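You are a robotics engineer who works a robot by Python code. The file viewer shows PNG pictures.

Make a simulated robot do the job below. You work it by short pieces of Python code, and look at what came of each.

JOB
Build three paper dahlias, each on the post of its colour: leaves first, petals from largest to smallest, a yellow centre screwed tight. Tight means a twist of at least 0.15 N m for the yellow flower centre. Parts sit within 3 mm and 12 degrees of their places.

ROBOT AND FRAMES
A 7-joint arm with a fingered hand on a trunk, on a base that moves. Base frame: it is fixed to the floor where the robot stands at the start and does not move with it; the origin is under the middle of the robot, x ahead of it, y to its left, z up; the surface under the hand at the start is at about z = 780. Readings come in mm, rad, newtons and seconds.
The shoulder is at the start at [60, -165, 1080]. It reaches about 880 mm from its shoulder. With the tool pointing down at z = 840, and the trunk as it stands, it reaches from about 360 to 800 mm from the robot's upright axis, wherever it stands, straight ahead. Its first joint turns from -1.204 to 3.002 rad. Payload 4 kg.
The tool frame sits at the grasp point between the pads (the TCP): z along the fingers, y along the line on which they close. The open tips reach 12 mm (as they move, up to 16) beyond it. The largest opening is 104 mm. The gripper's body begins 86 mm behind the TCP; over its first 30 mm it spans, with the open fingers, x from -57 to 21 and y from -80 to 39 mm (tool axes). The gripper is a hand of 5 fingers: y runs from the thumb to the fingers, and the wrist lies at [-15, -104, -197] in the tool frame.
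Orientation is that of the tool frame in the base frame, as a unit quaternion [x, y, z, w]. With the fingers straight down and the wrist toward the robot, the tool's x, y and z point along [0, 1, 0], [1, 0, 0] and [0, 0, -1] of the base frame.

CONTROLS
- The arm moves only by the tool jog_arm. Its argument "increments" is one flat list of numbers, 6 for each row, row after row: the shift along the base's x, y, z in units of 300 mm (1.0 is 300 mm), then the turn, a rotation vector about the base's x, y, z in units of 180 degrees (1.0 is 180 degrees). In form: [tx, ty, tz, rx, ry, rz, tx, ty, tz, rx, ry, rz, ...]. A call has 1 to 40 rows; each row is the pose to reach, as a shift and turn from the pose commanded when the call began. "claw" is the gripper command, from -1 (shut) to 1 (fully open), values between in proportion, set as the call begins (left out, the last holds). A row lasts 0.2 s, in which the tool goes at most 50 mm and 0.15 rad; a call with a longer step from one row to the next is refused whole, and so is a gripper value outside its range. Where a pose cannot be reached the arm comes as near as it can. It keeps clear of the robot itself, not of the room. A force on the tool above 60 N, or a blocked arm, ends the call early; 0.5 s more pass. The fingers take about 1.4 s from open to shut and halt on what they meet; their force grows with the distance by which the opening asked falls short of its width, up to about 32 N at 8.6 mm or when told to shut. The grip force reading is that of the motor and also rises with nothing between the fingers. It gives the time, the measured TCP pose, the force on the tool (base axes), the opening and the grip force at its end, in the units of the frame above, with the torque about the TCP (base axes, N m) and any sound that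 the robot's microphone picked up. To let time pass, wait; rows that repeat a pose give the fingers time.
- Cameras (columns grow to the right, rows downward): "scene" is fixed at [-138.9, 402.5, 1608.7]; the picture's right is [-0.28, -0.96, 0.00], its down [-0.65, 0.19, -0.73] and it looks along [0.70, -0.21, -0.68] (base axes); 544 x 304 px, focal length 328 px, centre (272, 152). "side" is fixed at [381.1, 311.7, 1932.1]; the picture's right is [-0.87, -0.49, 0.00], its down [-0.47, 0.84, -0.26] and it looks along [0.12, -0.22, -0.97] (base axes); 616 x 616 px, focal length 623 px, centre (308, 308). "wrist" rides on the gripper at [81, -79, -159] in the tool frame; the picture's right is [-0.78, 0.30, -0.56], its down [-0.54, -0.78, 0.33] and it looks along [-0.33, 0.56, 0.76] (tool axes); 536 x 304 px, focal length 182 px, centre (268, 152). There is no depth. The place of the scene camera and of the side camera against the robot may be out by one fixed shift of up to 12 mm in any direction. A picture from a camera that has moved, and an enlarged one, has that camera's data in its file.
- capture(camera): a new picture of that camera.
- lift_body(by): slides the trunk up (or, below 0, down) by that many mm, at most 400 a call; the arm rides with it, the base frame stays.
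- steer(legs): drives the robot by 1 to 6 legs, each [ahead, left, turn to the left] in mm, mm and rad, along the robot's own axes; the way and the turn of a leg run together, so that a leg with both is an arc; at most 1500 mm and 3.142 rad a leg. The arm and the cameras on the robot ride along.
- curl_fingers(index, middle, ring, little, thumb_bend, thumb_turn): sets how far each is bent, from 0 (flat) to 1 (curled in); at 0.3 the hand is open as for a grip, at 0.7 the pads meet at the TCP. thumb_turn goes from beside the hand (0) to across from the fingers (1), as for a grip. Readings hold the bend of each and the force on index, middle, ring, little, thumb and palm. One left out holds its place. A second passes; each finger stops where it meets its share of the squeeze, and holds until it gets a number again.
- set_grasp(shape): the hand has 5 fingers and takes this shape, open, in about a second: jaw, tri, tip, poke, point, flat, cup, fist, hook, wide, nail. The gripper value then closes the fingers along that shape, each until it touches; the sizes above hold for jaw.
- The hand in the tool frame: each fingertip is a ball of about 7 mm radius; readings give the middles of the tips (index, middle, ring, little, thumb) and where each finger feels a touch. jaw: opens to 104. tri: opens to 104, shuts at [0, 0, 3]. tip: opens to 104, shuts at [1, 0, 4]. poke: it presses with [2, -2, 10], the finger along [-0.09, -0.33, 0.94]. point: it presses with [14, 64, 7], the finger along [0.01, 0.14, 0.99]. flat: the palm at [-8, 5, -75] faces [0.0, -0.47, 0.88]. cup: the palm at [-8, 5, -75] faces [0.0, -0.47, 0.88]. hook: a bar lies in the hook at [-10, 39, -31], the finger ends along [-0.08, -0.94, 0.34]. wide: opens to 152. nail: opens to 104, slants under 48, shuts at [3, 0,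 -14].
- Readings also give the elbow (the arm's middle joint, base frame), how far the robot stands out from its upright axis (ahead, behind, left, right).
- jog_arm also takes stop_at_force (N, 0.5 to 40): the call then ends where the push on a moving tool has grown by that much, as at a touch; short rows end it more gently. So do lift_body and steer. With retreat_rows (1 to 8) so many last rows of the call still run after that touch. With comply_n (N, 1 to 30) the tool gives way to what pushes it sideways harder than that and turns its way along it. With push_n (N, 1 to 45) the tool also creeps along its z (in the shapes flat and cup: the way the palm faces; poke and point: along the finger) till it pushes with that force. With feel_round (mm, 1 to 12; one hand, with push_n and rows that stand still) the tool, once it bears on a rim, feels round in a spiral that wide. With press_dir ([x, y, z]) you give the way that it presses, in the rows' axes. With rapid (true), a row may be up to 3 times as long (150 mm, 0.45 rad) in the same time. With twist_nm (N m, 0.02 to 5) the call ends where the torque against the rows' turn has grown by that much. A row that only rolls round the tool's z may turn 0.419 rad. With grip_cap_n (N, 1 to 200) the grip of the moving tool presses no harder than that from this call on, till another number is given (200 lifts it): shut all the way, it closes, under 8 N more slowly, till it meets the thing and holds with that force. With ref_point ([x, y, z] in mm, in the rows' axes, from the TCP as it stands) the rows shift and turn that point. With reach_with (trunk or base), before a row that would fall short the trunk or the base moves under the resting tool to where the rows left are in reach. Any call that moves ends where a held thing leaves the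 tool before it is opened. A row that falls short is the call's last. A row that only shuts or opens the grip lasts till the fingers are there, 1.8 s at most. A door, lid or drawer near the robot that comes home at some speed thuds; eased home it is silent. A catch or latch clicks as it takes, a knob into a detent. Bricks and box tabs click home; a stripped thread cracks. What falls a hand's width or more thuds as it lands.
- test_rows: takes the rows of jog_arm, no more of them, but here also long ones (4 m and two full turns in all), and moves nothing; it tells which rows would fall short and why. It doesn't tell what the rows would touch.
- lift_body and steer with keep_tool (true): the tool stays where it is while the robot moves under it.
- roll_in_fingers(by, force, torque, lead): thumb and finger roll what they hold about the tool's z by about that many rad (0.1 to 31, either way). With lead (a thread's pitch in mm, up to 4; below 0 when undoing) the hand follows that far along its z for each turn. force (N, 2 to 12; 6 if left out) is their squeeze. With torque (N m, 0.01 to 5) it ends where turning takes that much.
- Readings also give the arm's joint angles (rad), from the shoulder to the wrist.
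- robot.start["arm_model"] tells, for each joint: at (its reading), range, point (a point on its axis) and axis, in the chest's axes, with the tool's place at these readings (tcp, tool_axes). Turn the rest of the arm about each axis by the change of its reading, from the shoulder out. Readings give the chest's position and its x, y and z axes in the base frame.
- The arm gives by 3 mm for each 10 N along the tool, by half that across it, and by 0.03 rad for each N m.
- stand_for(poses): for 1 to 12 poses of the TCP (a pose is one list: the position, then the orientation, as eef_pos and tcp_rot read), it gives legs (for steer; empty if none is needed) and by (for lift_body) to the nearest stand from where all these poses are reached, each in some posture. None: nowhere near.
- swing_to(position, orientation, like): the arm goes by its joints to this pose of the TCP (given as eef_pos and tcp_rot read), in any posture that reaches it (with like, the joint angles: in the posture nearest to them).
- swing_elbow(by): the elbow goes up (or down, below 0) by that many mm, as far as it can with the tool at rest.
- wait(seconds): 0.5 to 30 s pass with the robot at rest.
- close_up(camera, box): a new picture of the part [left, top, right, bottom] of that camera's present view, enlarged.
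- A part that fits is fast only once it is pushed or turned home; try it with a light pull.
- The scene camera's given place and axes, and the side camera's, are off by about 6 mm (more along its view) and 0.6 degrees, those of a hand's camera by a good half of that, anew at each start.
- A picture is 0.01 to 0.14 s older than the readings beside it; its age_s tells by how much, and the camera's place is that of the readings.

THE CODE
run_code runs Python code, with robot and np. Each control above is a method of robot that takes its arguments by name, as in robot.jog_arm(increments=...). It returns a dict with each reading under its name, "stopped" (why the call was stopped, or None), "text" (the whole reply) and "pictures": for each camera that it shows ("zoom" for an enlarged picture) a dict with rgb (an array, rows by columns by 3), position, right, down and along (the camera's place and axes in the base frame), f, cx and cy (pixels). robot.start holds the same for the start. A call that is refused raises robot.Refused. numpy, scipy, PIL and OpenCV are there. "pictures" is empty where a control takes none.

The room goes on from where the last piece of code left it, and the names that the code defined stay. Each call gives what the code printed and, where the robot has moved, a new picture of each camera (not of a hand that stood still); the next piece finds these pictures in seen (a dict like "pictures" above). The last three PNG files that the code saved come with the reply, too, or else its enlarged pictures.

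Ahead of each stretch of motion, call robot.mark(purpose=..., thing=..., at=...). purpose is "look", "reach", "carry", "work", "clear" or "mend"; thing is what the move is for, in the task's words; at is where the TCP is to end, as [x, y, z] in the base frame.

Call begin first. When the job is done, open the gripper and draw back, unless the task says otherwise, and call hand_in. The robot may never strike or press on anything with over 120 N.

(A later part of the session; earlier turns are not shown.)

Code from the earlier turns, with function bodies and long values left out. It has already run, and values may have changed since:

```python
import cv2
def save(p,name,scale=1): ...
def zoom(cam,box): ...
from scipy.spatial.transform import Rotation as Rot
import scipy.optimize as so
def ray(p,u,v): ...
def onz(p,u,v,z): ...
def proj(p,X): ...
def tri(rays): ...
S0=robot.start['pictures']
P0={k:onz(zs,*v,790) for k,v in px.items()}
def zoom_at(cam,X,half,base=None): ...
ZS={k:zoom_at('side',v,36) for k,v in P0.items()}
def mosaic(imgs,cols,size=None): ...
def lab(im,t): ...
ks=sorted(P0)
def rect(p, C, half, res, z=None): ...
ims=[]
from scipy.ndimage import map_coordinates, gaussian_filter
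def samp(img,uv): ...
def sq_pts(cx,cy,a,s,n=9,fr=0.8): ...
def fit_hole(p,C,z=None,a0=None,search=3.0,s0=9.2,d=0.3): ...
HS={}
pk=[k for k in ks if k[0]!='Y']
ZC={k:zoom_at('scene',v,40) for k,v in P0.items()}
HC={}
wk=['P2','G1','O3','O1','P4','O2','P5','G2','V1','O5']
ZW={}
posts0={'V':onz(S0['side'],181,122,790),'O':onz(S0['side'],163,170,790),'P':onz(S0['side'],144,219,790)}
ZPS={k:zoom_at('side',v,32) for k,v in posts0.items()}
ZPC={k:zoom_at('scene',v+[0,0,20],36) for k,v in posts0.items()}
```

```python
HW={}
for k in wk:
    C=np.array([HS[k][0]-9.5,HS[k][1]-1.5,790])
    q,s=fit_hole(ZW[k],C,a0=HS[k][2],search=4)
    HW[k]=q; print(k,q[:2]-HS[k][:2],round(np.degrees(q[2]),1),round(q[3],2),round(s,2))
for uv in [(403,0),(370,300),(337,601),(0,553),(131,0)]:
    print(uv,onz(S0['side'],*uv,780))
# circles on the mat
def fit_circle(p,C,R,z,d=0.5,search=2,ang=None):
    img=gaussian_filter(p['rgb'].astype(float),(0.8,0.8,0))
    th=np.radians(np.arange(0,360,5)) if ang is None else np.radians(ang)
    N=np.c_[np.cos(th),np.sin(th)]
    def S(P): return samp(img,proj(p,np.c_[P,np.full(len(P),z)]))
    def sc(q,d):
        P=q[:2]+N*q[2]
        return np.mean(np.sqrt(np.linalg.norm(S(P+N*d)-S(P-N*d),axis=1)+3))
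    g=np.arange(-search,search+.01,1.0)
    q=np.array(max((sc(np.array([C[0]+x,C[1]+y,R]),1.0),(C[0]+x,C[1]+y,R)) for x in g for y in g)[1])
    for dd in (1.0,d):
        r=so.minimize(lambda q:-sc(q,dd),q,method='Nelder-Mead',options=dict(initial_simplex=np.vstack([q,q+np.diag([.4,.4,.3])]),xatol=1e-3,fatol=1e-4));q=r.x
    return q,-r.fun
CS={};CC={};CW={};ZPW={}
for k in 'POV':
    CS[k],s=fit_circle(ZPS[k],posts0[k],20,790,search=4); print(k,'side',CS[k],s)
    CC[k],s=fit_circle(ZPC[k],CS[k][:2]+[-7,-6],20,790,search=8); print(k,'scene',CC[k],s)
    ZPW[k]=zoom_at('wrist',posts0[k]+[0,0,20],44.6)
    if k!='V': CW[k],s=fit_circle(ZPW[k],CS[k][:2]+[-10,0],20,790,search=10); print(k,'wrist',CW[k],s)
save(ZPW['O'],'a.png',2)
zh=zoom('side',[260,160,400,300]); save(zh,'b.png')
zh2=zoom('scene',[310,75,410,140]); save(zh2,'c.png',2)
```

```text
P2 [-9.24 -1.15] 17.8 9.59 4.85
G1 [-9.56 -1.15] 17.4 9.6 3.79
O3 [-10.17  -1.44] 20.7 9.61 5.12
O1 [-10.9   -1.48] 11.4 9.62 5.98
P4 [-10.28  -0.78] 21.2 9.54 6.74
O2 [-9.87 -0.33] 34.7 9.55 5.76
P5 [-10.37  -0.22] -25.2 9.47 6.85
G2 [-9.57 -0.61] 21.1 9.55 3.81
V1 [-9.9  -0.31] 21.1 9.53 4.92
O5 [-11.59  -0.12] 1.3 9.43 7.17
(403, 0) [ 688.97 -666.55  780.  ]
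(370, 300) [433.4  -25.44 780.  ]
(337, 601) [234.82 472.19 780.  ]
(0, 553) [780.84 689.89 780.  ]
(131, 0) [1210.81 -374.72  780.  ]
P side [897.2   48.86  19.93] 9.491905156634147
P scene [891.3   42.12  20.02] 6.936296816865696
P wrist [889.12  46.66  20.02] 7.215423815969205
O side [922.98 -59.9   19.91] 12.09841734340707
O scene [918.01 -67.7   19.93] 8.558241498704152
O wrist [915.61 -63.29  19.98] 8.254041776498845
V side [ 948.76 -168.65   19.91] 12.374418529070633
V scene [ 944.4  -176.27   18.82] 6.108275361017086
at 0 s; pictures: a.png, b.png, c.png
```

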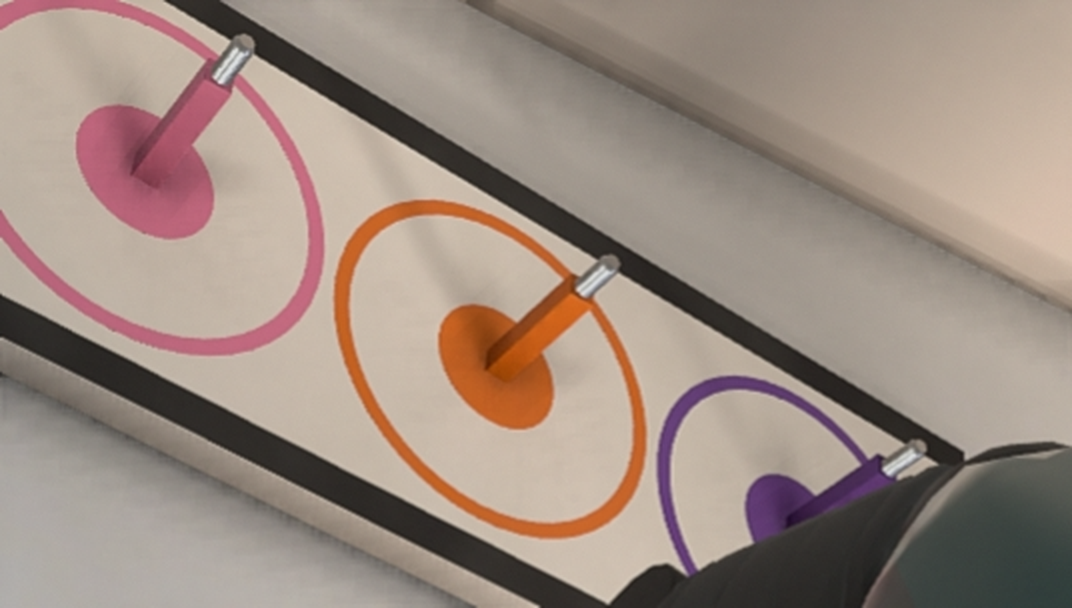

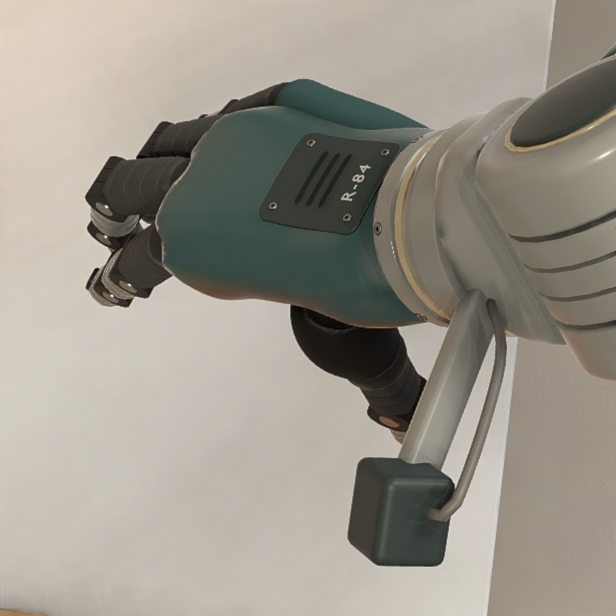

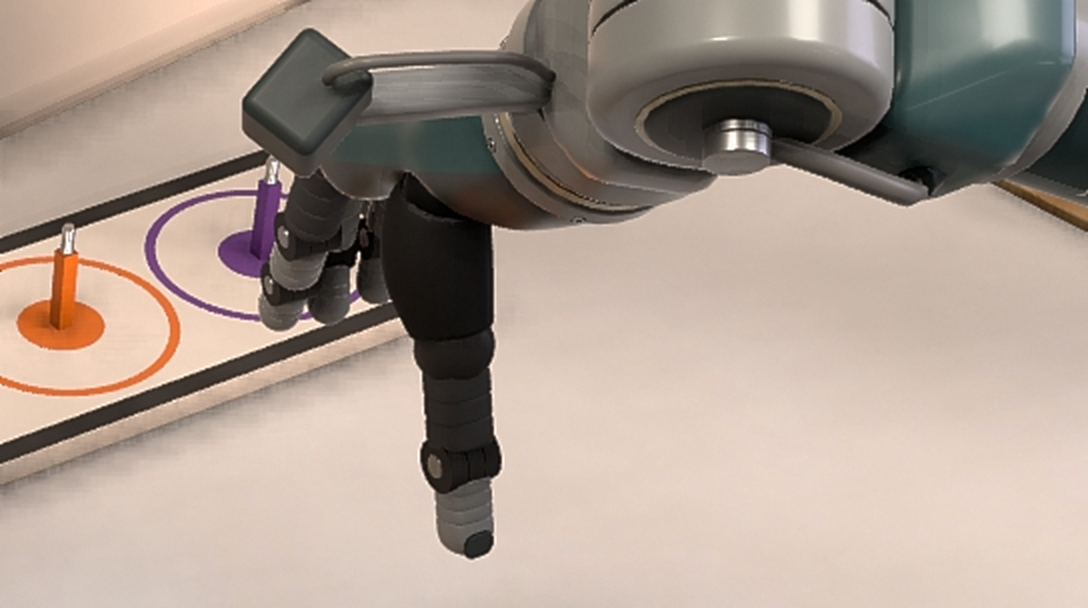

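```python
print(robot.start['eef_pos'],robot.start['tcp_rot'],repr(list(robot.start['tcp_rot'])), list(S0['wrist']['right']))
def camR(p):
    M=np.c_[p['right'],p['down'],p['along']]; U,_,Vt=np.linalg.svd(M); return U@Vt
def corr(p,d,ex=None):
    # d: 3 shift (camera axes, mm), 3 rot (camera axes, mrad)
    R=camR(p); R2=R@Rot.from_rotvec(np.array(d[3:6])*1e-3).as_matrix()
    pos=p['position']+R@np.array(d[:3])
    q=dict(p); q.update(position=pos,right=R2[:,0],down=R2[:,1],along=R2[:,2]); return q
OBS=[] # (cam, view id, picture meta, uv, key, sigma mm)
def meta(p): return {k:v for k,v in p.items() if k!='rgb'}
def addobs(cam,view,p,X,key,sig=0.15): OBS.append((cam,view,meta(p),proj(p,X),key,sig))
for k in pk:
    addobs('side',0,ZS[k],[*HS[k][:2],790],k); addobs('scene',0,ZC[k],[*HC[k][:2],790],k,0.3)
for k in wk: addobs('wrist',0,ZW[k],[*HW[k][:2],790],k,0.2)
for k in 'POV':
    addobs('side',0,ZPS[k],[*CS[k][:2],790],'post'+k)
    if k!='V':
        addobs('scene',0,ZPC[k],[*CC[k][:2],790],'post'+k,0.3); addobs('wrist',0,ZPW[k],[*CW[k][:2],790],'post'+k,0.3)
keys=pk+['post'+k for k in 'POV']
x0=np.r_[np.zeros(18),790,790,np.concatenate([HS[k][:2] for k in pk]+[CS[k][:2] for k in 'POV'])]
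def unpack(x):
    D={'side':x[0:6],'scene':x[6:12],'wrist':x[12:18]}
    P={k:np.r_[x[20+2*i:22+2*i],x[19] if k.startswith('post') else x[18]] for i,k in enumerate(keys)}
    return D,P
def res(x):
    D,P=unpack(x); r=[]
    for cam,view,p,uv,k,sig in OBS:
        q=corr(p,D[cam]); w=(P[k]-q['position'])@q['along']
        r+=list((proj(q,P[k])-uv)*w/q['f']/sig)
    r+=list(x[0:3]/7)+list(x[3:6]/7)+list(x[6:9]/7)+list(x[9:12]/7)+list(x[12:15]/2.2)+list(x[15:18]/4)
    return np.array(r)
sol=so.least_squares(res,x0); D,PB=unpack(sol.x)
print(D, np.sqrt(np.mean(sol.fun**2)))
cov=np.linalg.inv(sol.jac.T@sol.jac); print(np.sqrt(np.diag(cov))[:24])
for k in keys: print(k,PB[k])
def Rtool(yaw): return Rot.from_euler('z',yaw)*Rot.from_matrix(np.array([[0,1,0],[1,0,0],[0,0,-1]]).T)
def pose(p,yaw): return [float(v) for v in p]+[float(v) for v in Rtool(yaw).as_quat()]
for yaw in (0,20,40):
    ps=[pose(PB[k],np.radians(yaw)) for k in ('O4','G3','P2','O1','V4')]+[pose(PB['post'+k]+[0,0,h],np.radians(yaw-7)) for k in 'PV' for h in (0,100)]
    print(yaw,robot.stand_for(poses=ps)['text'])
```

```text
[520.9, -2.0, 1042.5] [0.707, 0.708, 0.001, -0.001] [0.707, 0.708, 0.001, -0.001] [np.float64(0.297), np.float64(-0.776), np.float64(0.5563)]
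{'side': array([ 2.31,  4.72, -2.68,  0.9 ,  5.38,  1.65]), 'scene': array([ 4.11, -1.18,  1.96, -0.4 , -6.29,  3.59]), 'wrist': array([-0.03, -0.3 ,  0.23,  3.05, -1.57,  3.94])} 0.22354020283178325
[3.91 3.17 4.99 2.51 3.38 2.99 2.91 2.66 4.89 1.27 2.37 2.2  2.03 2.05 2.17 2.08 1.66 2.51 4.03 4.08 2.91 2.28 3.17 2.6 ]
G1 [663.22 157.89 795.57]
G2 [705.37 298.03 795.57]
G3 [633.64 498.12 795.57]
O1 [478.11  82.82 795.57]
O2 [604.11 262.69 795.57]
O3 [564.66 101.93 795.57]
O4 [328.73 404.18 795.57]
O5 [393.38 201.68 795.57]
P1 [557.35 383.9  795.57]
P2 [755.89 199.41 795.57]
P3 [366.86 336.61 795.57]
P4 [539.62 167.03 795.57]
P5 [521.71 233.56 795.57]
V1 [666.72 398.43 795.57]
V2 [485.23 308.32 795.57]
V3 [433.03 444.02 795.57]
V4 [517.91 469.21 795.57]
V5 [413.02 274.66 795.57]
postP [884.87  48.61 796.38]
postO [910.36 -59.73 796.38]
postV [ 935.78 -168.09  796.38]
0 legs: [[225.0, -150.0, 0.0], [0.0, 0.0, 1.571]]
by: 100.0
20 legs: [[150.0, 0.0, 0.0], [0.0, 0.0, 1.047]]
by: 200.0
40 legs: [[225.0, -150.0, 0.0], [0.0, 0.0, 1.571]]
by: 200.0
at 0 s; pictures: scene, wrist, side
```

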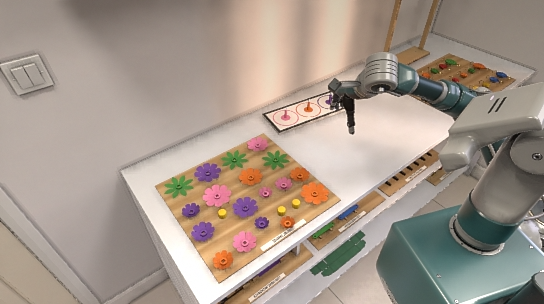

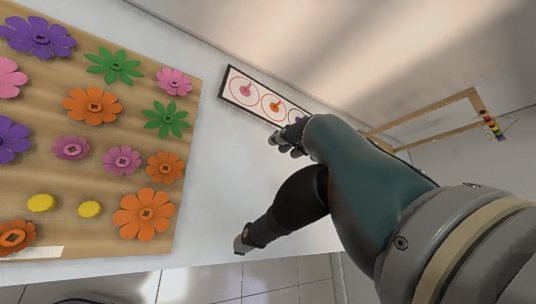

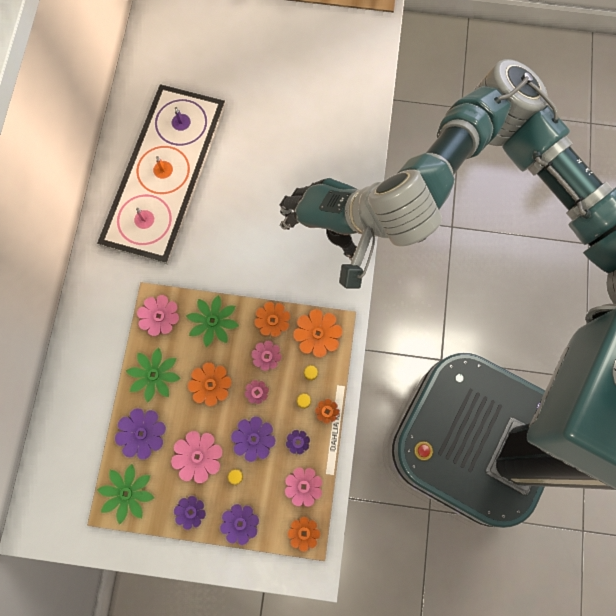

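```python
AM=robot.start['arm_model']
JA=np.array(AM['axis']);JA/=np.linalg.norm(JA,axis=1)[:,None];JP=np.array(AM['point']);Q0=np.array(AM['at']);JR=np.array(AM['range'])
T0=np.array(AM['tcp']);R0=np.array(AM['tool_axes']).T
def rotm(a,t):
    K=np.array([[0,-a[2],a[1]],[a[2],0,-a[0]],[-a[1],a[0],0]]);return np.eye(3)+np.sin(t)*K+(1-np.cos(t))*K@K
def fk(q):
    R=np.eye(3);t=np.zeros(3);A=[];P=[]
    for i in range(7):
        A.append(R@JA[i]);P.append(R@JP[i]+t)
        Ri=rotm(JA[i],q[i]-Q0[i]); t=t+R@(JP[i]-Ri@JP[i]); R=R@Ri
    return R@T0+t,R@R0,np.array(A),np.array(P)
QM=JR.mean(1);QH=(JR[:,1]-JR[:,0])/2
def ik(p,R,q=None,it=80):
    q=(Q0 if q is None else q).copy()
    for _ in range(it):
        pp,RR,A,P=fk(q)
        e=np.r_[(p-pp)/300,Rot.from_matrix(R@RR.T).as_rotvec()]
        J=np.r_[np.cross(A,pp-P).T/300,A.T]
        Ji=J.T@np.linalg.inv(J@J.T+1e-4*np.eye(6))
        n=(q-QM)/QH; g=-n**5/QH*0.3; g[3]=0
        dq=Ji@e+(np.eye(7)-Ji@J)@g
        dq*=min(1,0.3/np.abs(dq).max())
        q=np.clip(q+dq,JR[:,0],JR[:,1])
    pp,RR,A,P=fk(q)
    J=np.r_[np.cross(A,pp-P).T/300,A.T]
    return q,np.linalg.norm(p-pp)+300*np.linalg.norm(Rot.from_matrix(R@RR.T).as_rotvec()),P[3],np.linalg.svd(J)[1][-1]
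th=np.radians(21.7);U=np.array([np.cos(th),np.sin(th)]);V=np.array([-U[1],U[0]])
def evalstand(u0,v0,hd,dz,yaws,verbose=False):
    c=np.r_[u0*U+v0*V,1080+dz];Rb=Rot.from_euler('z',np.radians(hd)).as_matrix()
    out=[]
    for k,h in [('postV',10),('postV',100),('postP',10),('G3',0),('V4',0),('O4',0),('O5',0),('O1',0),('P2',0)]:
        row=[]
        for y in yaws:
            q,e,el,sv=ik(Rb.T@(PB[k]+[0,0,h]-c),Rb.T@Rtool(np.radians(y)).as_matrix(),it=40)
            m=np.min(np.minimum(q-JR[:,0],JR[:,1]-q)); j=np.argmin(np.minimum(q-JR[:,0],JR[:,1]-q))
            row.append('   --      ' if e>2 else f'{m:.2f}j{j+1} {el[2]+c[2]:4.0f}')
        print(f'{k:6s}{h:4d}',' | '.join(row))
yaws=[-20,0,20,40,60,80,100]
print(yaws)
for st in [(110,0,21.7,0),(110,0,21.7,-60),(70,-40,55,0),(70,-60,70,60),(110,-150,111.7,100)]:
    print(st);evalstand(*st,yaws)
z=zoom('side',[370,330,590,550]);save(z,'a.png')
z=zoom('scene',[280,150,500,304]);save(z,'b.png',2)
```

```text
[-20, 0, 20, 40, 60, 80, 100]
(110, 0, 21.7, 0)
postV   10 0.71j7 1045 | 0.19j7 1040 |    --       |    --       |    --       |    --       |    --      
postV  100 0.64j7 1083 | 0.17j7 1077 |    --       |    --       |    --       |    --       |    --      
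postP   10 0.69j5 1057 | 0.74j5 1049 | 0.34j7 1044 |    --       |    --       |    --       |    --      
G3       0    --       |    --       | 0.09j2 1045 | 0.20j2 1044 | 0.23j7 1039 |    --       |    --      
V4       0    --       | 0.07j2 1064 | 0.20j2 1065 | 0.31j2 1059 | 0.38j2 1052 | 0.25j7 1051 |    --      
O4       0    --       |    --       | 0.06j2 1095 | 0.18j2 1083 | 0.31j2 1060 | 0.41j2 1042 | 0.45j2 1060
O5       0 0.31j4 1176 | 0.19j4 1171 | 0.09j4 1140 | 0.04j4 1066 | 0.04j4 1002 | 0.09j4 1001 | 0.18j4 1041
O1       0 0.08j4 1147 |    --       |    --       |    --       | 0.03j4 1016 | 0.04j7 1033 |    --      
P2       0 0.59j6 1075 | 0.61j5 1060 | 0.63j5 1045 | 0.50j7 1043 |    --       |    --       |    --      
(110, 0, 21.7, -60)
postV   10 0.67j7 1011 | 0.18j7 1004 |    --       |    --       |    --       |    --       |    --      
postV  100 0.58j7 1050 | 0.13j7 1043 |    --       |    --       |    --       |    --       |    --      
postP   10 0.73j6 1026 | 0.79j5 1015 | 0.32j7 1008 |    --       |    --       |    --       |    --      
G3       0    --       |    --       | 0.11j2 1020 | 0.22j2 1018 | 0.24j7 1011 |    --       |    --      
V4       0    --       | 0.08j2 1050 | 0.21j2 1049 | 0.32j2 1040 | 0.40j2 1029 | 0.23j7 1020 |    --      
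O4       0    --       |    --       | 0.07j2 1104 | 0.19j2 1088 | 0.31j2 1059 | 0.41j2 1035 | 0.46j2 1036
O5       0 0.27j4 1179 | 0.15j4 1174 | 0.05j4 1144 |    --       |    --       | 0.05j4  984 | 0.14j4  992
O1       0 0.03j4 1145 |    --       |    --       |    --       |    --       | 0.02j7  982 |    --      
P2       0 0.54j6 1052 | 0.69j6 1033 | 0.73j5 1015 | 0.46j7 1008 |    --       |    --       |    --      
(70, -40, 55, 0)
postV   10 0.82j7 1077 | 0.29j7 1083 |    --       |    --       |    --       |    --       |    --      
postV  100 0.70j7 1087 | 0.24j7 1093 |    --       |    --       |    --       |    --       |    --      
postP   10 0.62j5 1052 | 0.71j5 1055 | 0.44j7 1060 |    --       |    --       |    --       |    --      
G3       0 0.46j4 1047 | 0.63j6 1058 | 0.69j5 1056 | 0.71j5 1048 | 0.47j7 1043 |    --       |    --      
V4       0 0.35j6 1088 | 0.47j6 1088 | 0.61j6 1075 | 0.58j5 1056 | 0.63j5 1041 | 0.41j7 1044 |    --      
O4       0 0.33j6 1142 | 0.39j6 1144 | 0.45j6 1133 | 0.52j6 1105 | 0.46j4 1062 | 0.46j4 1028 | 0.51j4 1032
O5       0 0.18j4 1164 | 0.07j4 1150 |    --       |    --       |    --       |    --       | 0.04j4 1039
O1       0    --       |    --       |    --       |    --       |    --       | 0.02j4 1173 |    --      
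P2       0 0.48j6 1056 | 0.53j5 1045 | 0.58j5 1042 | 0.58j7 1045 |    --       |    --       |    --      
(70, -60, 70, 60)
postV   10 0.78j2 1169 | 0.21j7 1152 |    --       |    --       |    --       |    --       |    --      
postV  100 0.64j2 1186 | 0.25j7 1171 |    --       |    --       |    --       |    --       |    --      
postP   10 0.72j5 1140 | 0.79j5 1156 | 0.62j7 1166 |    --       |    --       |    --       |    --      
G3       0 0.52j6 1085 | 0.66j6 1090 | 0.58j5 1086 | 0.58j5 1078 | 0.60j7 1077 |    --       |    --      
V4       0 0.37j6 1112 | 0.47j6 1107 | 0.53j5 1096 | 0.44j5 1079 | 0.48j5 1069 | 0.52j7 1076 |    --      
O4       0 0.33j6 1153 | 0.36j6 1151 | 0.40j6 1137 | 0.46j5 1108 | 0.29j5 1071 | 0.28j5 1046 | 0.47j5 1053
O5       0 0.18j4 1139 | 0.07j4 1121 |    --       |    --       |    --       |    --       | 0.05j4 1135
O1       0    --       |    --       |    --       |    --       |    --       | 0.06j4 1188 | 0.16j4 1249
P2       0 0.56j5 1104 | 0.49j5 1115 | 0.51j5 1131 | 0.68j5 1142 | 0.06j7 1146 |    --       |    --      
(110, -150, 111.7, 100)
postV   10 0.05j2 1203 |    --       |    --       |    --       |    --       |    --       |    --      
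postV  100    --       |    --       |    --       |    --       |    --       |    --       |    --      
postP   10 0.28j3 1258 | 0.25j3 1250 | 0.20j2 1242 |    --       |    --       |    --       |    --      
G3       0 0.53j6 1127 | 0.69j6 1138 | 0.61j5 1154 | 0.58j5 1170 | 0.66j5 1183 | 0.31j7 1188 |    --      
V4       0 0.36j6 1131 | 0.47j6 1136 | 0.51j5 1146 | 0.41j5 1163 | 0.35j5 1182 | 0.41j5 1193 | 0.36j7 1205
O4       0 0.25j6 1137 | 0.25j6 1133 | 0.29j6 1125 | 0.35j5 1118 | 0.18j5 1123 | 0.10j5 1140 | 0.12j5 1160
O5       0 0.12j4 1133 | 0.04j4 1130 |    --       |    --       |    --       |    --       |    --      
O1       0    --       |    --       |    --       |    --       |    --       |    --       |    --      
P2       0 0.59j2 1272 | 0.48j5 1278 | 0.25j5 1254 | 0.23j2 1217 | 0.28j2 1238 | 0.40j3 1278 | 0.52j7 1253
at 0 s; pictures: a.png, b.png
```

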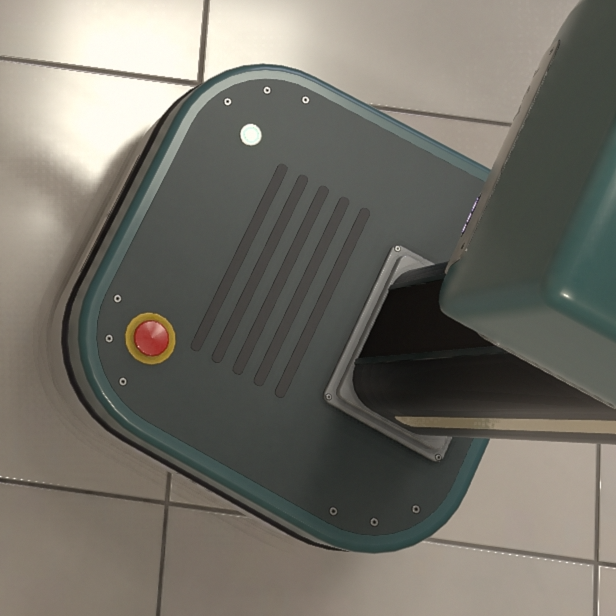

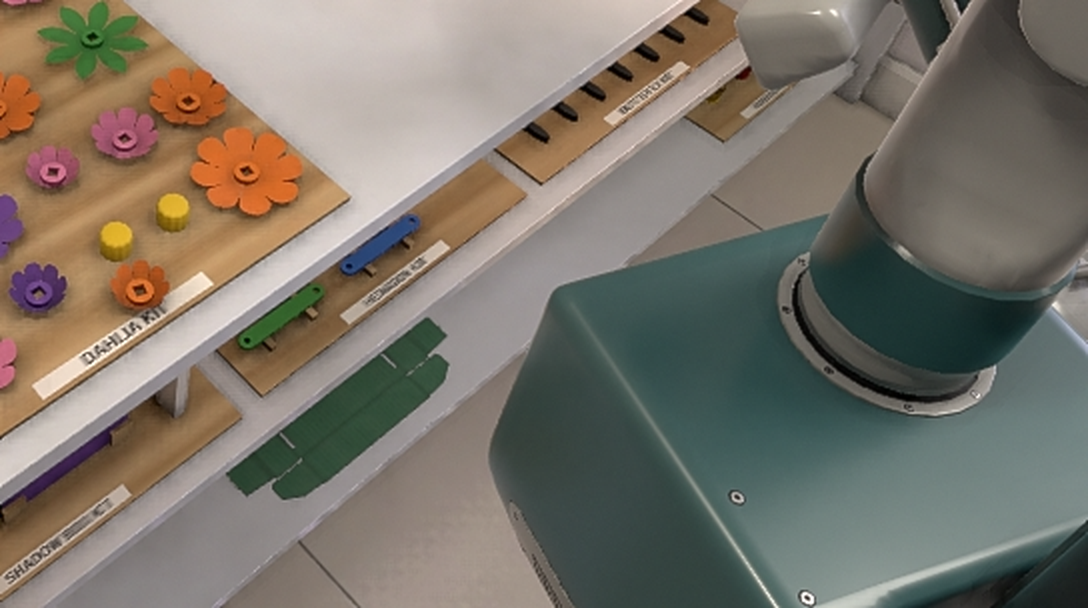

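```python
import time
PB['Y1']=np.array([454.5,153,805]);PB['Y2']=np.array([441,204.5,805]);PB['Y3']=np.array([481,380.5,805])
PA=13.2
rel={k:(np.degrees(HS[k][2])-PA) for k in pk}
def geo(u0,v0,hd,dz,P,yaw):
    c=u0*U+v0*V; h=np.radians(hd)
    sh=np.r_[c+57*np.array([np.cos(h),np.sin(h)])+163*np.array([np.sin(h),-np.cos(h)]),1080+dz]
    y=np.radians(yaw)
    w=np.array([P[0]-104*np.cos(y)+15*np.sin(y),P[1]-104*np.sin(y)-15*np.cos(y),P[2]+197])
    return np.linalg.norm(w-sh)
def reach_m(u0,v0,hd,dz,P,yaw,q=None):
    c=np.r_[u0*U+v0*V,1080+dz];Rb=Rot.from_euler('z',np.radians(hd)).as_matrix()
    q,e,el,sv=ik(Rb.T@(P-c),Rb.T@Rtool(np.radians(yaw)).as_matrix(),q=q,it=30)
    mm=np.minimum(q-JR[:,0],JR[:,1]-q)
    return (-1 if e>2 else mm.min()),np.argmin(mm)+1,q
print(np.linalg.norm(JP[3]-JP[1]),np.linalg.norm(JP[5]-JP[3]),JP[5]-T0)
t=time.time()
for hd in (21.7,35,45,55):
    a=np.radians(hd-21.7); u0=384-28-(130*(np.cos(a)+np.sin(a))+110)
    for v0 in (-40,-80,-120):
      for dz in (0,50):
        s=f'{hd} {u0:.0f} {v0} {dz}: '
        for k,y,h in [('postV',-10,8),('postO',-5,8),('postP',0,8),('G3',7,0),('G3',55,0),('G2',2,0),('V1',-3,0),('V3',-3,0),('O4',10,0),('O5',-17,0),('O1',-7,0),('O1',-7,50),('Y1',-10,10)]:
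            m,j,q=reach_m(u0,v0,hd,dz,PB[k]+[0,0,h-5],y)
            s+=f'{k} {geo(u0,v0,hd,dz,PB[k]+[0,0,h-5],y):.0f}/{m:.2f}j{j}  '
        print(s)
print(time.time()-t)
```

```text
340.60623893287686 320.6383320814902 [-105.3  -14.6  196.8]
21.7 116 -40 0: postV 602/0.64j7  postO 579/0.70j5  postP 574/0.67j5  G3 671/-1.00j2  G3 641/0.10j2  G2 553/0.56j2  V1 615/0.19j2  V3 574/-1.00j2  O4 505/-1.00j2  O5 359/0.25j2  O1 264/0.07j4  O1 251/0.03j4  Y1 312/0.23j4  
21.7 116 -40 50: postV 611/0.67j7  postO 588/0.66j5  postP 583/0.62j5  G3 680/-1.00j2  G3 650/0.05j2  G2 564/0.53j2  V1 625/0.16j2  V3 584/-1.00j2  O4 516/-1.00j2  O5 375/0.25j2  O1 285/0.14j4  O1 264/0.07j4  Y1 327/0.28j4  
21.7 116 -80 0: postV 586/0.72j5  postO 569/0.66j5  postP 571/0.65j5  G3 698/-1.00j2  G3 665/-1.00j2  G2 572/0.44j2  V1 639/0.03j2  V3 608/-1.00j2  O4 542/-1.00j2  O5 393/0.16j2  O1 287/0.15j4  O1 275/0.11j4  Y1 341/0.33j4  
21.7 116 -80 50: postV 595/0.69j5  postO 579/0.62j5  postP 581/0.60j5  G3 707/-1.00j2  G3 673/-1.00j2  G2 582/0.42j2  V1 649/-1.00j2  V3 618/-1.00j2  O4 552/-1.00j2  O5 407/0.16j2  O1 307/0.21j4  O1 287/0.15j4  Y1 355/0.37j6  
21.7 116 -120 0: postV 573/0.67j5  postO 563/0.63j5  postP 572/0.64j5  G3 727/-1.00j2  G3 690/-1.00j2  G2 592/0.32j2  V1 665/-1.00j2  V3 643/-1.00j2  O4 579/-1.00j2  O5 428/0.08j2  O1 314/0.24j4  O1 303/0.20j4  Y1 372/0.31j2  
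21.7 116 -120 50: postV 582/0.63j5  postO 572/0.59j5  postP 581/0.59j5  G3 735/-1.00j2  G3 698/-1.00j2  G2 602/0.30j2  V1 674/-1.00j2  V3 652/-1.00j2  O4 589/-1.00j2  O5 441/0.08j2  O1 332/0.30j4  O1 314/0.24j4  Y1 385/0.31j2  
35 90 -40 0: postV 601/0.62j7  postO 575/0.70j5  postP 566/0.65j5  G3 653/0.13j2  G3 624/0.43j2  G2 537/0.61j5  V1 598/0.50j2  V3 555/0.20j2  O4 485/0.15j2  O5 339/0.33j4  O1 247/0.01j4  O1 233/-1.00j4  Y1 293/0.17j4  
35 90 -40 50: postV 610/0.65j7  postO 584/0.68j5  postP 576/0.62j5  G3 662/0.00j2  G3 633/0.39j2  G2 548/0.55j5  V1 607/0.47j2  V3 565/0.19j2  O4 497/0.15j2  O5 356/0.35j6  O1 270/0.09j4  O1 247/0.01j4  Y1 309/0.22j4  
35 90 -80 0: postV 584/0.74j5  postO 564/0.66j5  postP 563/0.63j5  G3 680/-1.00j2  G3 647/0.26j2  G2 555/0.64j5  V1 621/0.36j2  V3 589/0.07j2  O4 522/0.06j2  O5 373/0.37j6  O1 269/0.09j4  O1 256/0.04j4  Y1 322/0.27j4  
35 90 -80 50: postV 593/0.73j5  postO 573/0.62j5  postP 572/0.59j5  G3 688/-1.00j2  G3 656/0.19j2  G2 565/0.58j5  V1 631/0.33j2  V3 599/0.06j2  O4 533/0.06j2  O5 389/0.34j6  O1 290/0.16j4  O1 269/0.09j4  Y1 337/0.32j4  
35 90 -120 0: postV 569/0.68j5  postO 556/0.62j5  postP 562/0.62j5  G3 708/-1.00j2  G3 671/-1.00j2  G2 575/0.62j2  V1 646/0.18j2  V3 624/-1.00j2  O4 560/-1.00j2  O5 408/0.31j2  O1 295/0.17j4  O1 284/0.13j4  Y1 353/0.38j4  
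35 90 -120 50: postV 579/0.66j5  postO 566/0.59j5  postP 571/0.57j5  G3 716/-1.00j2  G3 680/-1.00j2  G2 585/0.60j2  V1 655/0.12j2  V3 633/-1.00j2  O4 570/-1.00j2  O5 422/0.30j2  O1 314/0.24j4  O1 295/0.17j4  Y1 367/0.36j6  
45 75 -40 0: postV 602/0.60j7  postO 572/0.74j5  postP 560/0.66j5  G3 634/0.44j2  G3 606/0.51j7  G2 521/0.58j5  V1 580/0.59j6  V3 534/0.38j6  O4 465/0.35j2  O5 320/0.26j4  O1 231/-1.00j4  O1 216/-1.00j4  Y1 274/0.10j4  
45 75 -40 50: postV 611/0.63j7  postO 581/0.73j5  postP 569/0.63j5  G3 643/0.39j2  G3 615/0.51j7  G2 532/0.52j5  V1 590/0.63j5  V3 545/0.40j2  O4 478/0.34j2  O5 338/0.32j4  O1 255/0.04j4  O1 231/-1.00j4  Y1 291/0.16j4  
45 75 -80 0: postV 583/0.74j7  postO 560/0.68j5  postP 555/0.63j5  G3 660/0.17j2  G3 628/0.46j7  G2 538/0.61j5  V1 603/0.60j6  V3 568/0.30j2  O4 502/0.26j2  O5 353/0.37j6  O1 252/0.03j4  O1 238/-1.00j4  Y1 302/0.20j4  
45 75 -80 50: postV 593/0.79j7  postO 569/0.66j5  postP 564/0.59j5  G3 669/-1.00j2  G3 638/0.43j7  G2 549/0.55j5  V1 612/0.59j2  V3 579/0.28j2  O4 514/0.25j2  O5 370/0.35j6  O1 274/0.10j4  O1 252/0.03j4  Y1 318/0.25j4  
45 75 -120 0: postV 567/0.73j5  postO 550/0.64j5  postP 552/0.61j5  G3 688/-1.00j2  G3 652/0.31j7  G2 557/0.62j6  V1 628/0.47j2  V3 603/0.17j2  O4 540/0.16j2  O5 388/0.36j6  O1 277/0.11j4  O1 264/0.07j4  Y1 333/0.30j4  
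45 75 -120 50: postV 577/0.72j5  postO 560/0.61j5  postP 562/0.57j5  G3 696/-1.00j2  G3 661/0.15j7  G2 568/0.58j5  V1 637/0.43j2  V3 613/0.15j2  O4 550/0.16j2  O5 403/0.34j6  O1 297/0.18j4  O1 277/0.11j4  Y1 347/0.33j6  
55 66 -40 0: postV 604/0.58j7  postO 569/0.80j7  postP 553/0.71j5  G3 611/0.68j6  G3 585/0.58j7  G2 503/0.55j5  V1 558/0.55j6  V3 510/0.37j6  O4 441/0.38j6  O5 296/0.18j4  O1 213/-1.00j4  O1 196/-1.00j4  Y1 252/0.03j4  
55 66 -40 50: postV 613/0.60j7  postO 579/0.84j5  postP 563/0.68j5  G3 621/0.65j5  G3 595/0.59j7  G2 514/0.49j5  V1 569/0.60j5  V3 521/0.39j6  O4 454/0.38j6  O5 315/0.24j4  O1 239/-1.00j4  O1 213/-1.00j4  Y1 271/0.09j4  
55 66 -80 0: postV 584/0.74j7  postO 556/0.76j5  postP 546/0.66j5  G3 637/0.56j2  G3 607/0.55j7  G2 519/0.57j5  V1 581/0.56j6  V3 544/0.37j6  O4 478/0.38j6  O5 329/0.29j4  O1 231/-1.00j4  O1 216/-1.00j4  Y1 279/0.12j4  
55 66 -80 50: postV 593/0.80j7  postO 565/0.74j5  postP 556/0.63j5  G3 646/0.51j2  G3 616/0.55j7  G2 530/0.52j5  V1 591/0.63j6  V3 555/0.40j6  O4 490/0.38j6  O5 347/0.31j6  O1 255/0.04j4  O1 231/-1.00j4  Y1 296/0.18j4  
55 66 -120 0: postV 566/0.84j5  postO 544/0.70j5  postP 542/0.62j5  G3 665/-1.00j4  G3 630/0.48j7  G2 537/0.59j6  V1 605/0.58j6  V3 579/0.37j6  O4 515/0.37j6  O5 364/0.34j6  O1 255/0.04j4  O1 241/-1.00j4  Y1 309/0.22j4  
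55 66 -120 50: postV 575/0.83j5  postO 554/0.67j5  postP 552/0.59j5  G3 673/-1.00j4  G3 639/0.46j7  G2 548/0.55j5  V1 615/0.65j6  V3 589/0.39j2  O4 527/0.36j2  O5 380/0.33j6  O1 277/0.11j4  O1 255/0.04j4  Y1 325/0.26j6  
10.179440259933472
at 0 s; pictures: none, as the robot has not moved
```

```python
def crop_overlay(p,X,half_px,lines,scale=6,cols=None):
    u,v=proj(p,X); u0=int(u-half_px);v0=int(v-half_px)
    M=np.array([[scale,0,-u0*scale+scale/2-0.5],[0,scale,-v0*scale+scale/2-0.5]],float)
    n=int(2*half_px*scale)
    im=cv2.warpAffine(p['rgb'],M,(n,n),flags=cv2.INTER_CUBIC)
    for i,L in enumerate(lines):
        uv=(proj(p,np.array(L))-[u0,v0])*scale-0.5
        cv2.polylines(im,[np.round(uv*16).astype(np.int32)],False,(0,255,255) if cols is None else cols[i],1,cv2.LINE_AA,4)
    return im
def square(c,s,a,z): 
    return [[c[0]+s/2**.5*np.cos(a+np.pi/4+k*np.pi/2),c[1]+s/2**.5*np.sin(a+np.pi/4+k*np.pi/2),z] for k in range(5)]
def circ(c,r,z): 
    return [[c[0]+r*np.cos(t),c[1]+r*np.sin(t),z] for t in np.linspace(0,2*np.pi,40)]
ims=[]
for k in 'PO':
    c=PB['post'+k]
    L=[square(c,8.2,np.radians(13.2),c[2]),square(c,8.2,np.radians(13.2),c[2]+48),circ(c,3,c[2]+48),circ(c,3,c[2]+62)]
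    for cam,Z,h in (('side',ZPS,90),('scene',ZPC,55),('wrist',ZPW,65)):
        ims.append(cv2.resize(crop_overlay(corr(Z[k],D[cam]),c+[0,0,32],h,L,scale=520/2/h),(520,520)))
save(mosaic(ims,3),'a.png')
ims=[]
for k in ['G2','P1','V1','O3','P4','P5']:
    c=PB[k]
    L=[circ(c,10.5,c[2]),circ(c,10.5,c[2]-8)]
    ims.append(cv2.resize(crop_overlay(corr(ZC[k],D['scene']),c,70,L,scale=520/2/70),(520,520)))
save(mosaic(ims,3),'b.png')
```

```text
at 0 s; pictures: a.png, b.png
```

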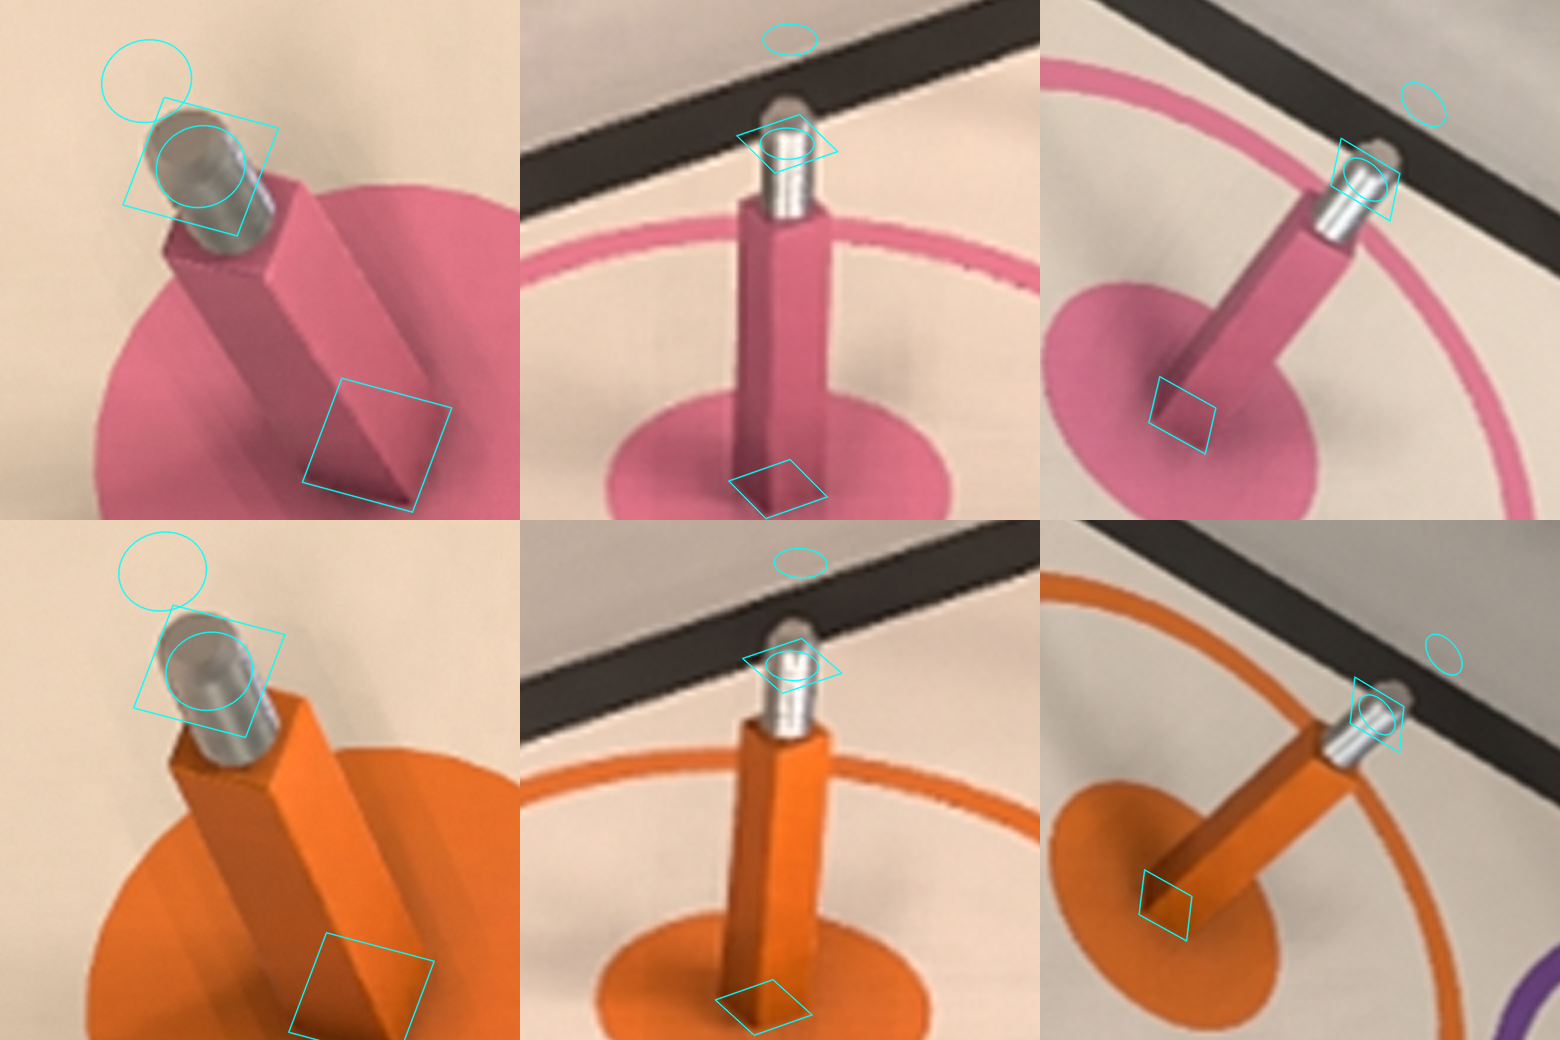

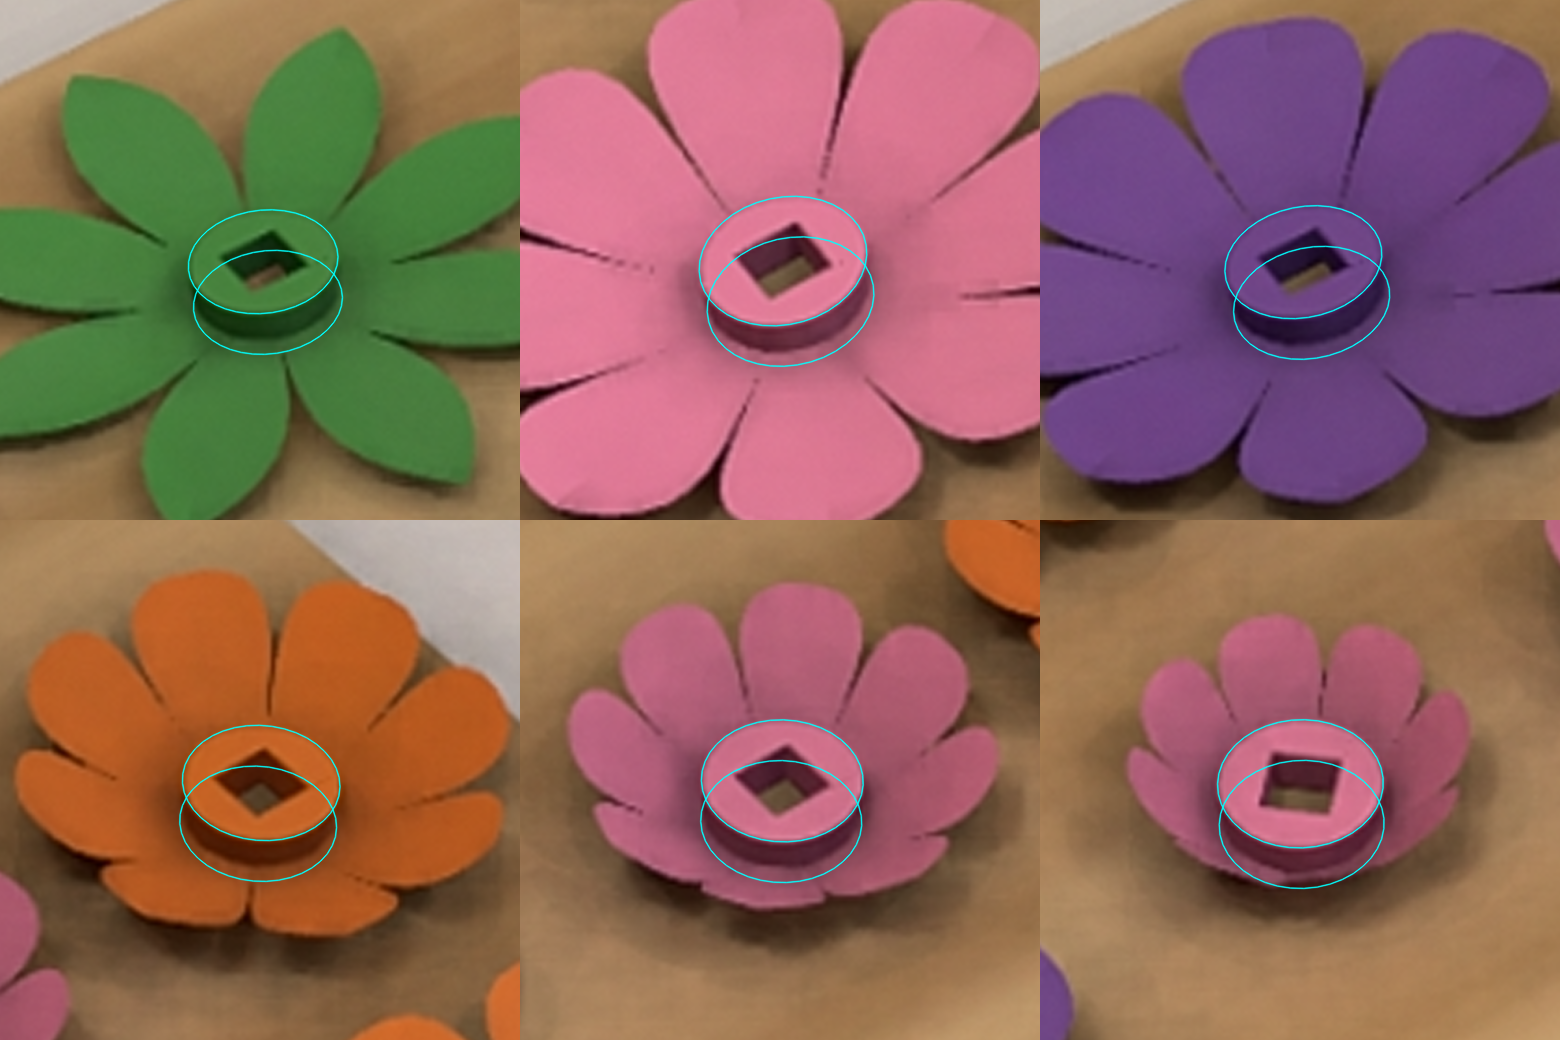

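```python
st=(62,-75,55,90)
def chk(st):
  for post,py,parts in [('P',10,['G3','P1','P2','P3','P4','P5','Y3']),('O',-5,['G1','O1','O2','O3','O4','O5','Y1']),('V',-10,['G2','V1','V2','V3','V4','V5','Y2'])]:
    s=''
    for h in (-10,70):
        m,j,q=reach_m(*st,PB['post'+post]+[0,0,h],py); s+=f"post{post} {geo(*st,PB['post'+post]+[0,0,h],py):.0f}/{m:.2f}j{j} "
    print(s)
    for k in parts:
        r_=rel.get(k,0); r_=(r_+25)%90-25
        s=f'   {k} {py+r_:.0f}: '
        for h in (-14,40):
            m,j,q=reach_m(*st,PB[k]+[0,0,h],py+r_); s+=f"{geo(*st,PB[k]+[0,0,h],py+r_):.0f}/{m:.2f}j{j} "
        print(s,q)
chk(st)
```

```text
postP 576/0.70j5 postP 555/0.74j5 
   G3 17: 646/0.52j4 632/0.62j2  [ 1.4   0.22 -1.72  0.72 -2.2   1.13 -1.75]
   P1 17: 518/0.44j5 500/0.52j5  [ 1.42  0.58 -1.77  1.55 -2.35  1.4  -1.34]
   P2 15: 516/0.41j5 499/0.48j5  [ 1.17  1.14 -1.44  1.56 -2.38  1.12 -1.78]
   P3 23: 422/0.44j6 400/0.41j6  [ 1.55  0.36 -1.99  1.96 -2.27  1.6  -0.85]
   P4 18: 347/0.14j5 320/0.26j4  [ 1.12  1.18 -1.57  2.26 -2.6   1.52 -1.29]
   P5 61: 379/0.23j5 354/0.37j5  [ 1.    1.18 -1.39  2.13 -2.5   1.02 -2.08]
   Y3 10: 495/0.51j6 477/0.46j6  [ 1.52  0.45 -1.89  1.65 -2.22  1.55 -1.03]
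postO 585/0.74j5 postO 565/0.77j5 
   G1 -0: 433/0.32j5 412/0.40j5  [ 1.17  1.2  -1.52  1.92 -2.46  1.45 -1.31]
   O1 -7: 285/0.14j4 252/0.03j4  [ 1.25  1.15 -1.85  2.48 -2.51  1.86 -0.66]
   O2 17: 447/0.30j5 427/0.39j5  [ 1.28  0.97 -1.62  1.86 -2.47  1.4  -1.42]
   O3 3: 334/0.17j5 306/0.21j4  [ 1.05  1.32 -1.53  2.3  -2.58  1.58 -1.13]
   O4 10: 504/0.40j6 486/0.38j6  [ 1.57  0.07 -1.99  1.61 -2.03  1.63 -0.72]
   O5 -17: 367/0.29j6 342/0.31j6  [ 1.68  0.43 -2.17  2.18 -1.89  1.7  -0.09]
   Y1 -5: 317/0.22j6 290/0.16j4  [ 1.53  0.84 -2.05  2.36 -2.26  1.81 -0.49]
postV 613/0.79j7 postV 593/0.73j7 
   G2 -3: 552/0.50j5 535/0.55j5  [ 1.37  0.79 -1.68  1.38 -2.32  1.39 -1.37]
   V1 -3: 605/0.60j5 590/0.63j6  [ 1.42  0.47 -1.75  1.06 -2.23  1.37 -1.37]
   V2 -3: 455/0.39j6 435/0.36j6  [ 1.54  0.55 -1.96  1.83 -2.16  1.65 -0.75]
   V3 -3: 566/0.44j6 550/0.40j6  [ 1.51  0.14 -1.92  1.3  -2.05  1.61 -0.89]
   V4 42: 556/0.45j5 539/0.52j5  [ 1.39  0.44 -1.71  1.36 -2.34  1.14 -1.74]
   V5 -3: 410/0.33j6 388/0.32j6  [ 1.62  0.43 -2.08  2.01 -2.05  1.69 -0.47]
   Y2 -10: 362/0.27j6 338/0.27j6  [ 1.64  0.63 -2.1   2.19 -2.07  1.74 -0.37]
at 0 s; pictures: none, as the robot has not moved
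```

```python
def show(r,keys=('clock','eef_pos','tcp_rot','contact_force','torque','width','finger_force','finger forces','fingertips','joint angles')):
    print('stopped:',r['stopped'])
    for k in keys:
        if k in r: print(' ',k,r[k])
robot.mark(purpose='reach',thing='leaves for the pink dahlia',at=[385,380,1137])
r=robot.lift_body(by=95); show(r,('eef_pos','chest position'))
a=np.radians(55); d=np.array([85.3-1.1,-46.8+0.8])
al=np.array([[np.cos(a/2),np.sin(a/2)],[-np.sin(a/2),np.cos(a/2)]])@d/(np.sin(a/2)/(a/2))
r=robot.steer(legs=[[float(al[0]),float(al[1]),float(a)]]); print(r['text'])
```

```text
stopped: None
  eef_pos [523.0, -2.0, 1136.8]
  chest position [3.2, -2.5, 1173.2]
clock: 4.7
eef_pos: [384.7, 380.6, 1137.8]
tcp_rot: [0.301, 0.954, 0.0, -0.001]
contact_force: [0.6, -0.3, -0.2]
torque: [-0.02, 0.0, 0.01]
width: 103.5
finger_force: 0.1
shape: jaw
bend: [0.3, 0.3, 0.3, 0.3, 0.3, 0.97]
finger forces: [0.0, 0.0, 0.1, 0.0, 0.0, 0.0]
fingertips: [[5.1, 57.2, 3.0], [-11.0, 58.5, 3.4], [-28.0, 59.8, -0.2], [-42.7, 56.7, -18.7], [-0.6, -59.0, 1.4]]
joint angles: [1.641, 0.471, -1.138, 1.895, -2.023, 1.848, -1.895]
elbow: [547.4, 82.7, 1204.2]
trunk travel left (down, up): [-668.0, 242.0]
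robot x, y, heading: [82.3, -44.3, 0.965]
stands out: [598.0, 240.0, 240.0, 378.0]
chest position: [88.2, -43.9, 1171.8]
chest axes: [[0.5726, 0.8198, -0.0027], [-0.8198, 0.5726, 0.0018], [0.003, 0.0012, 1.0]]
at 5 s; pictures: scene, wrist, side
```

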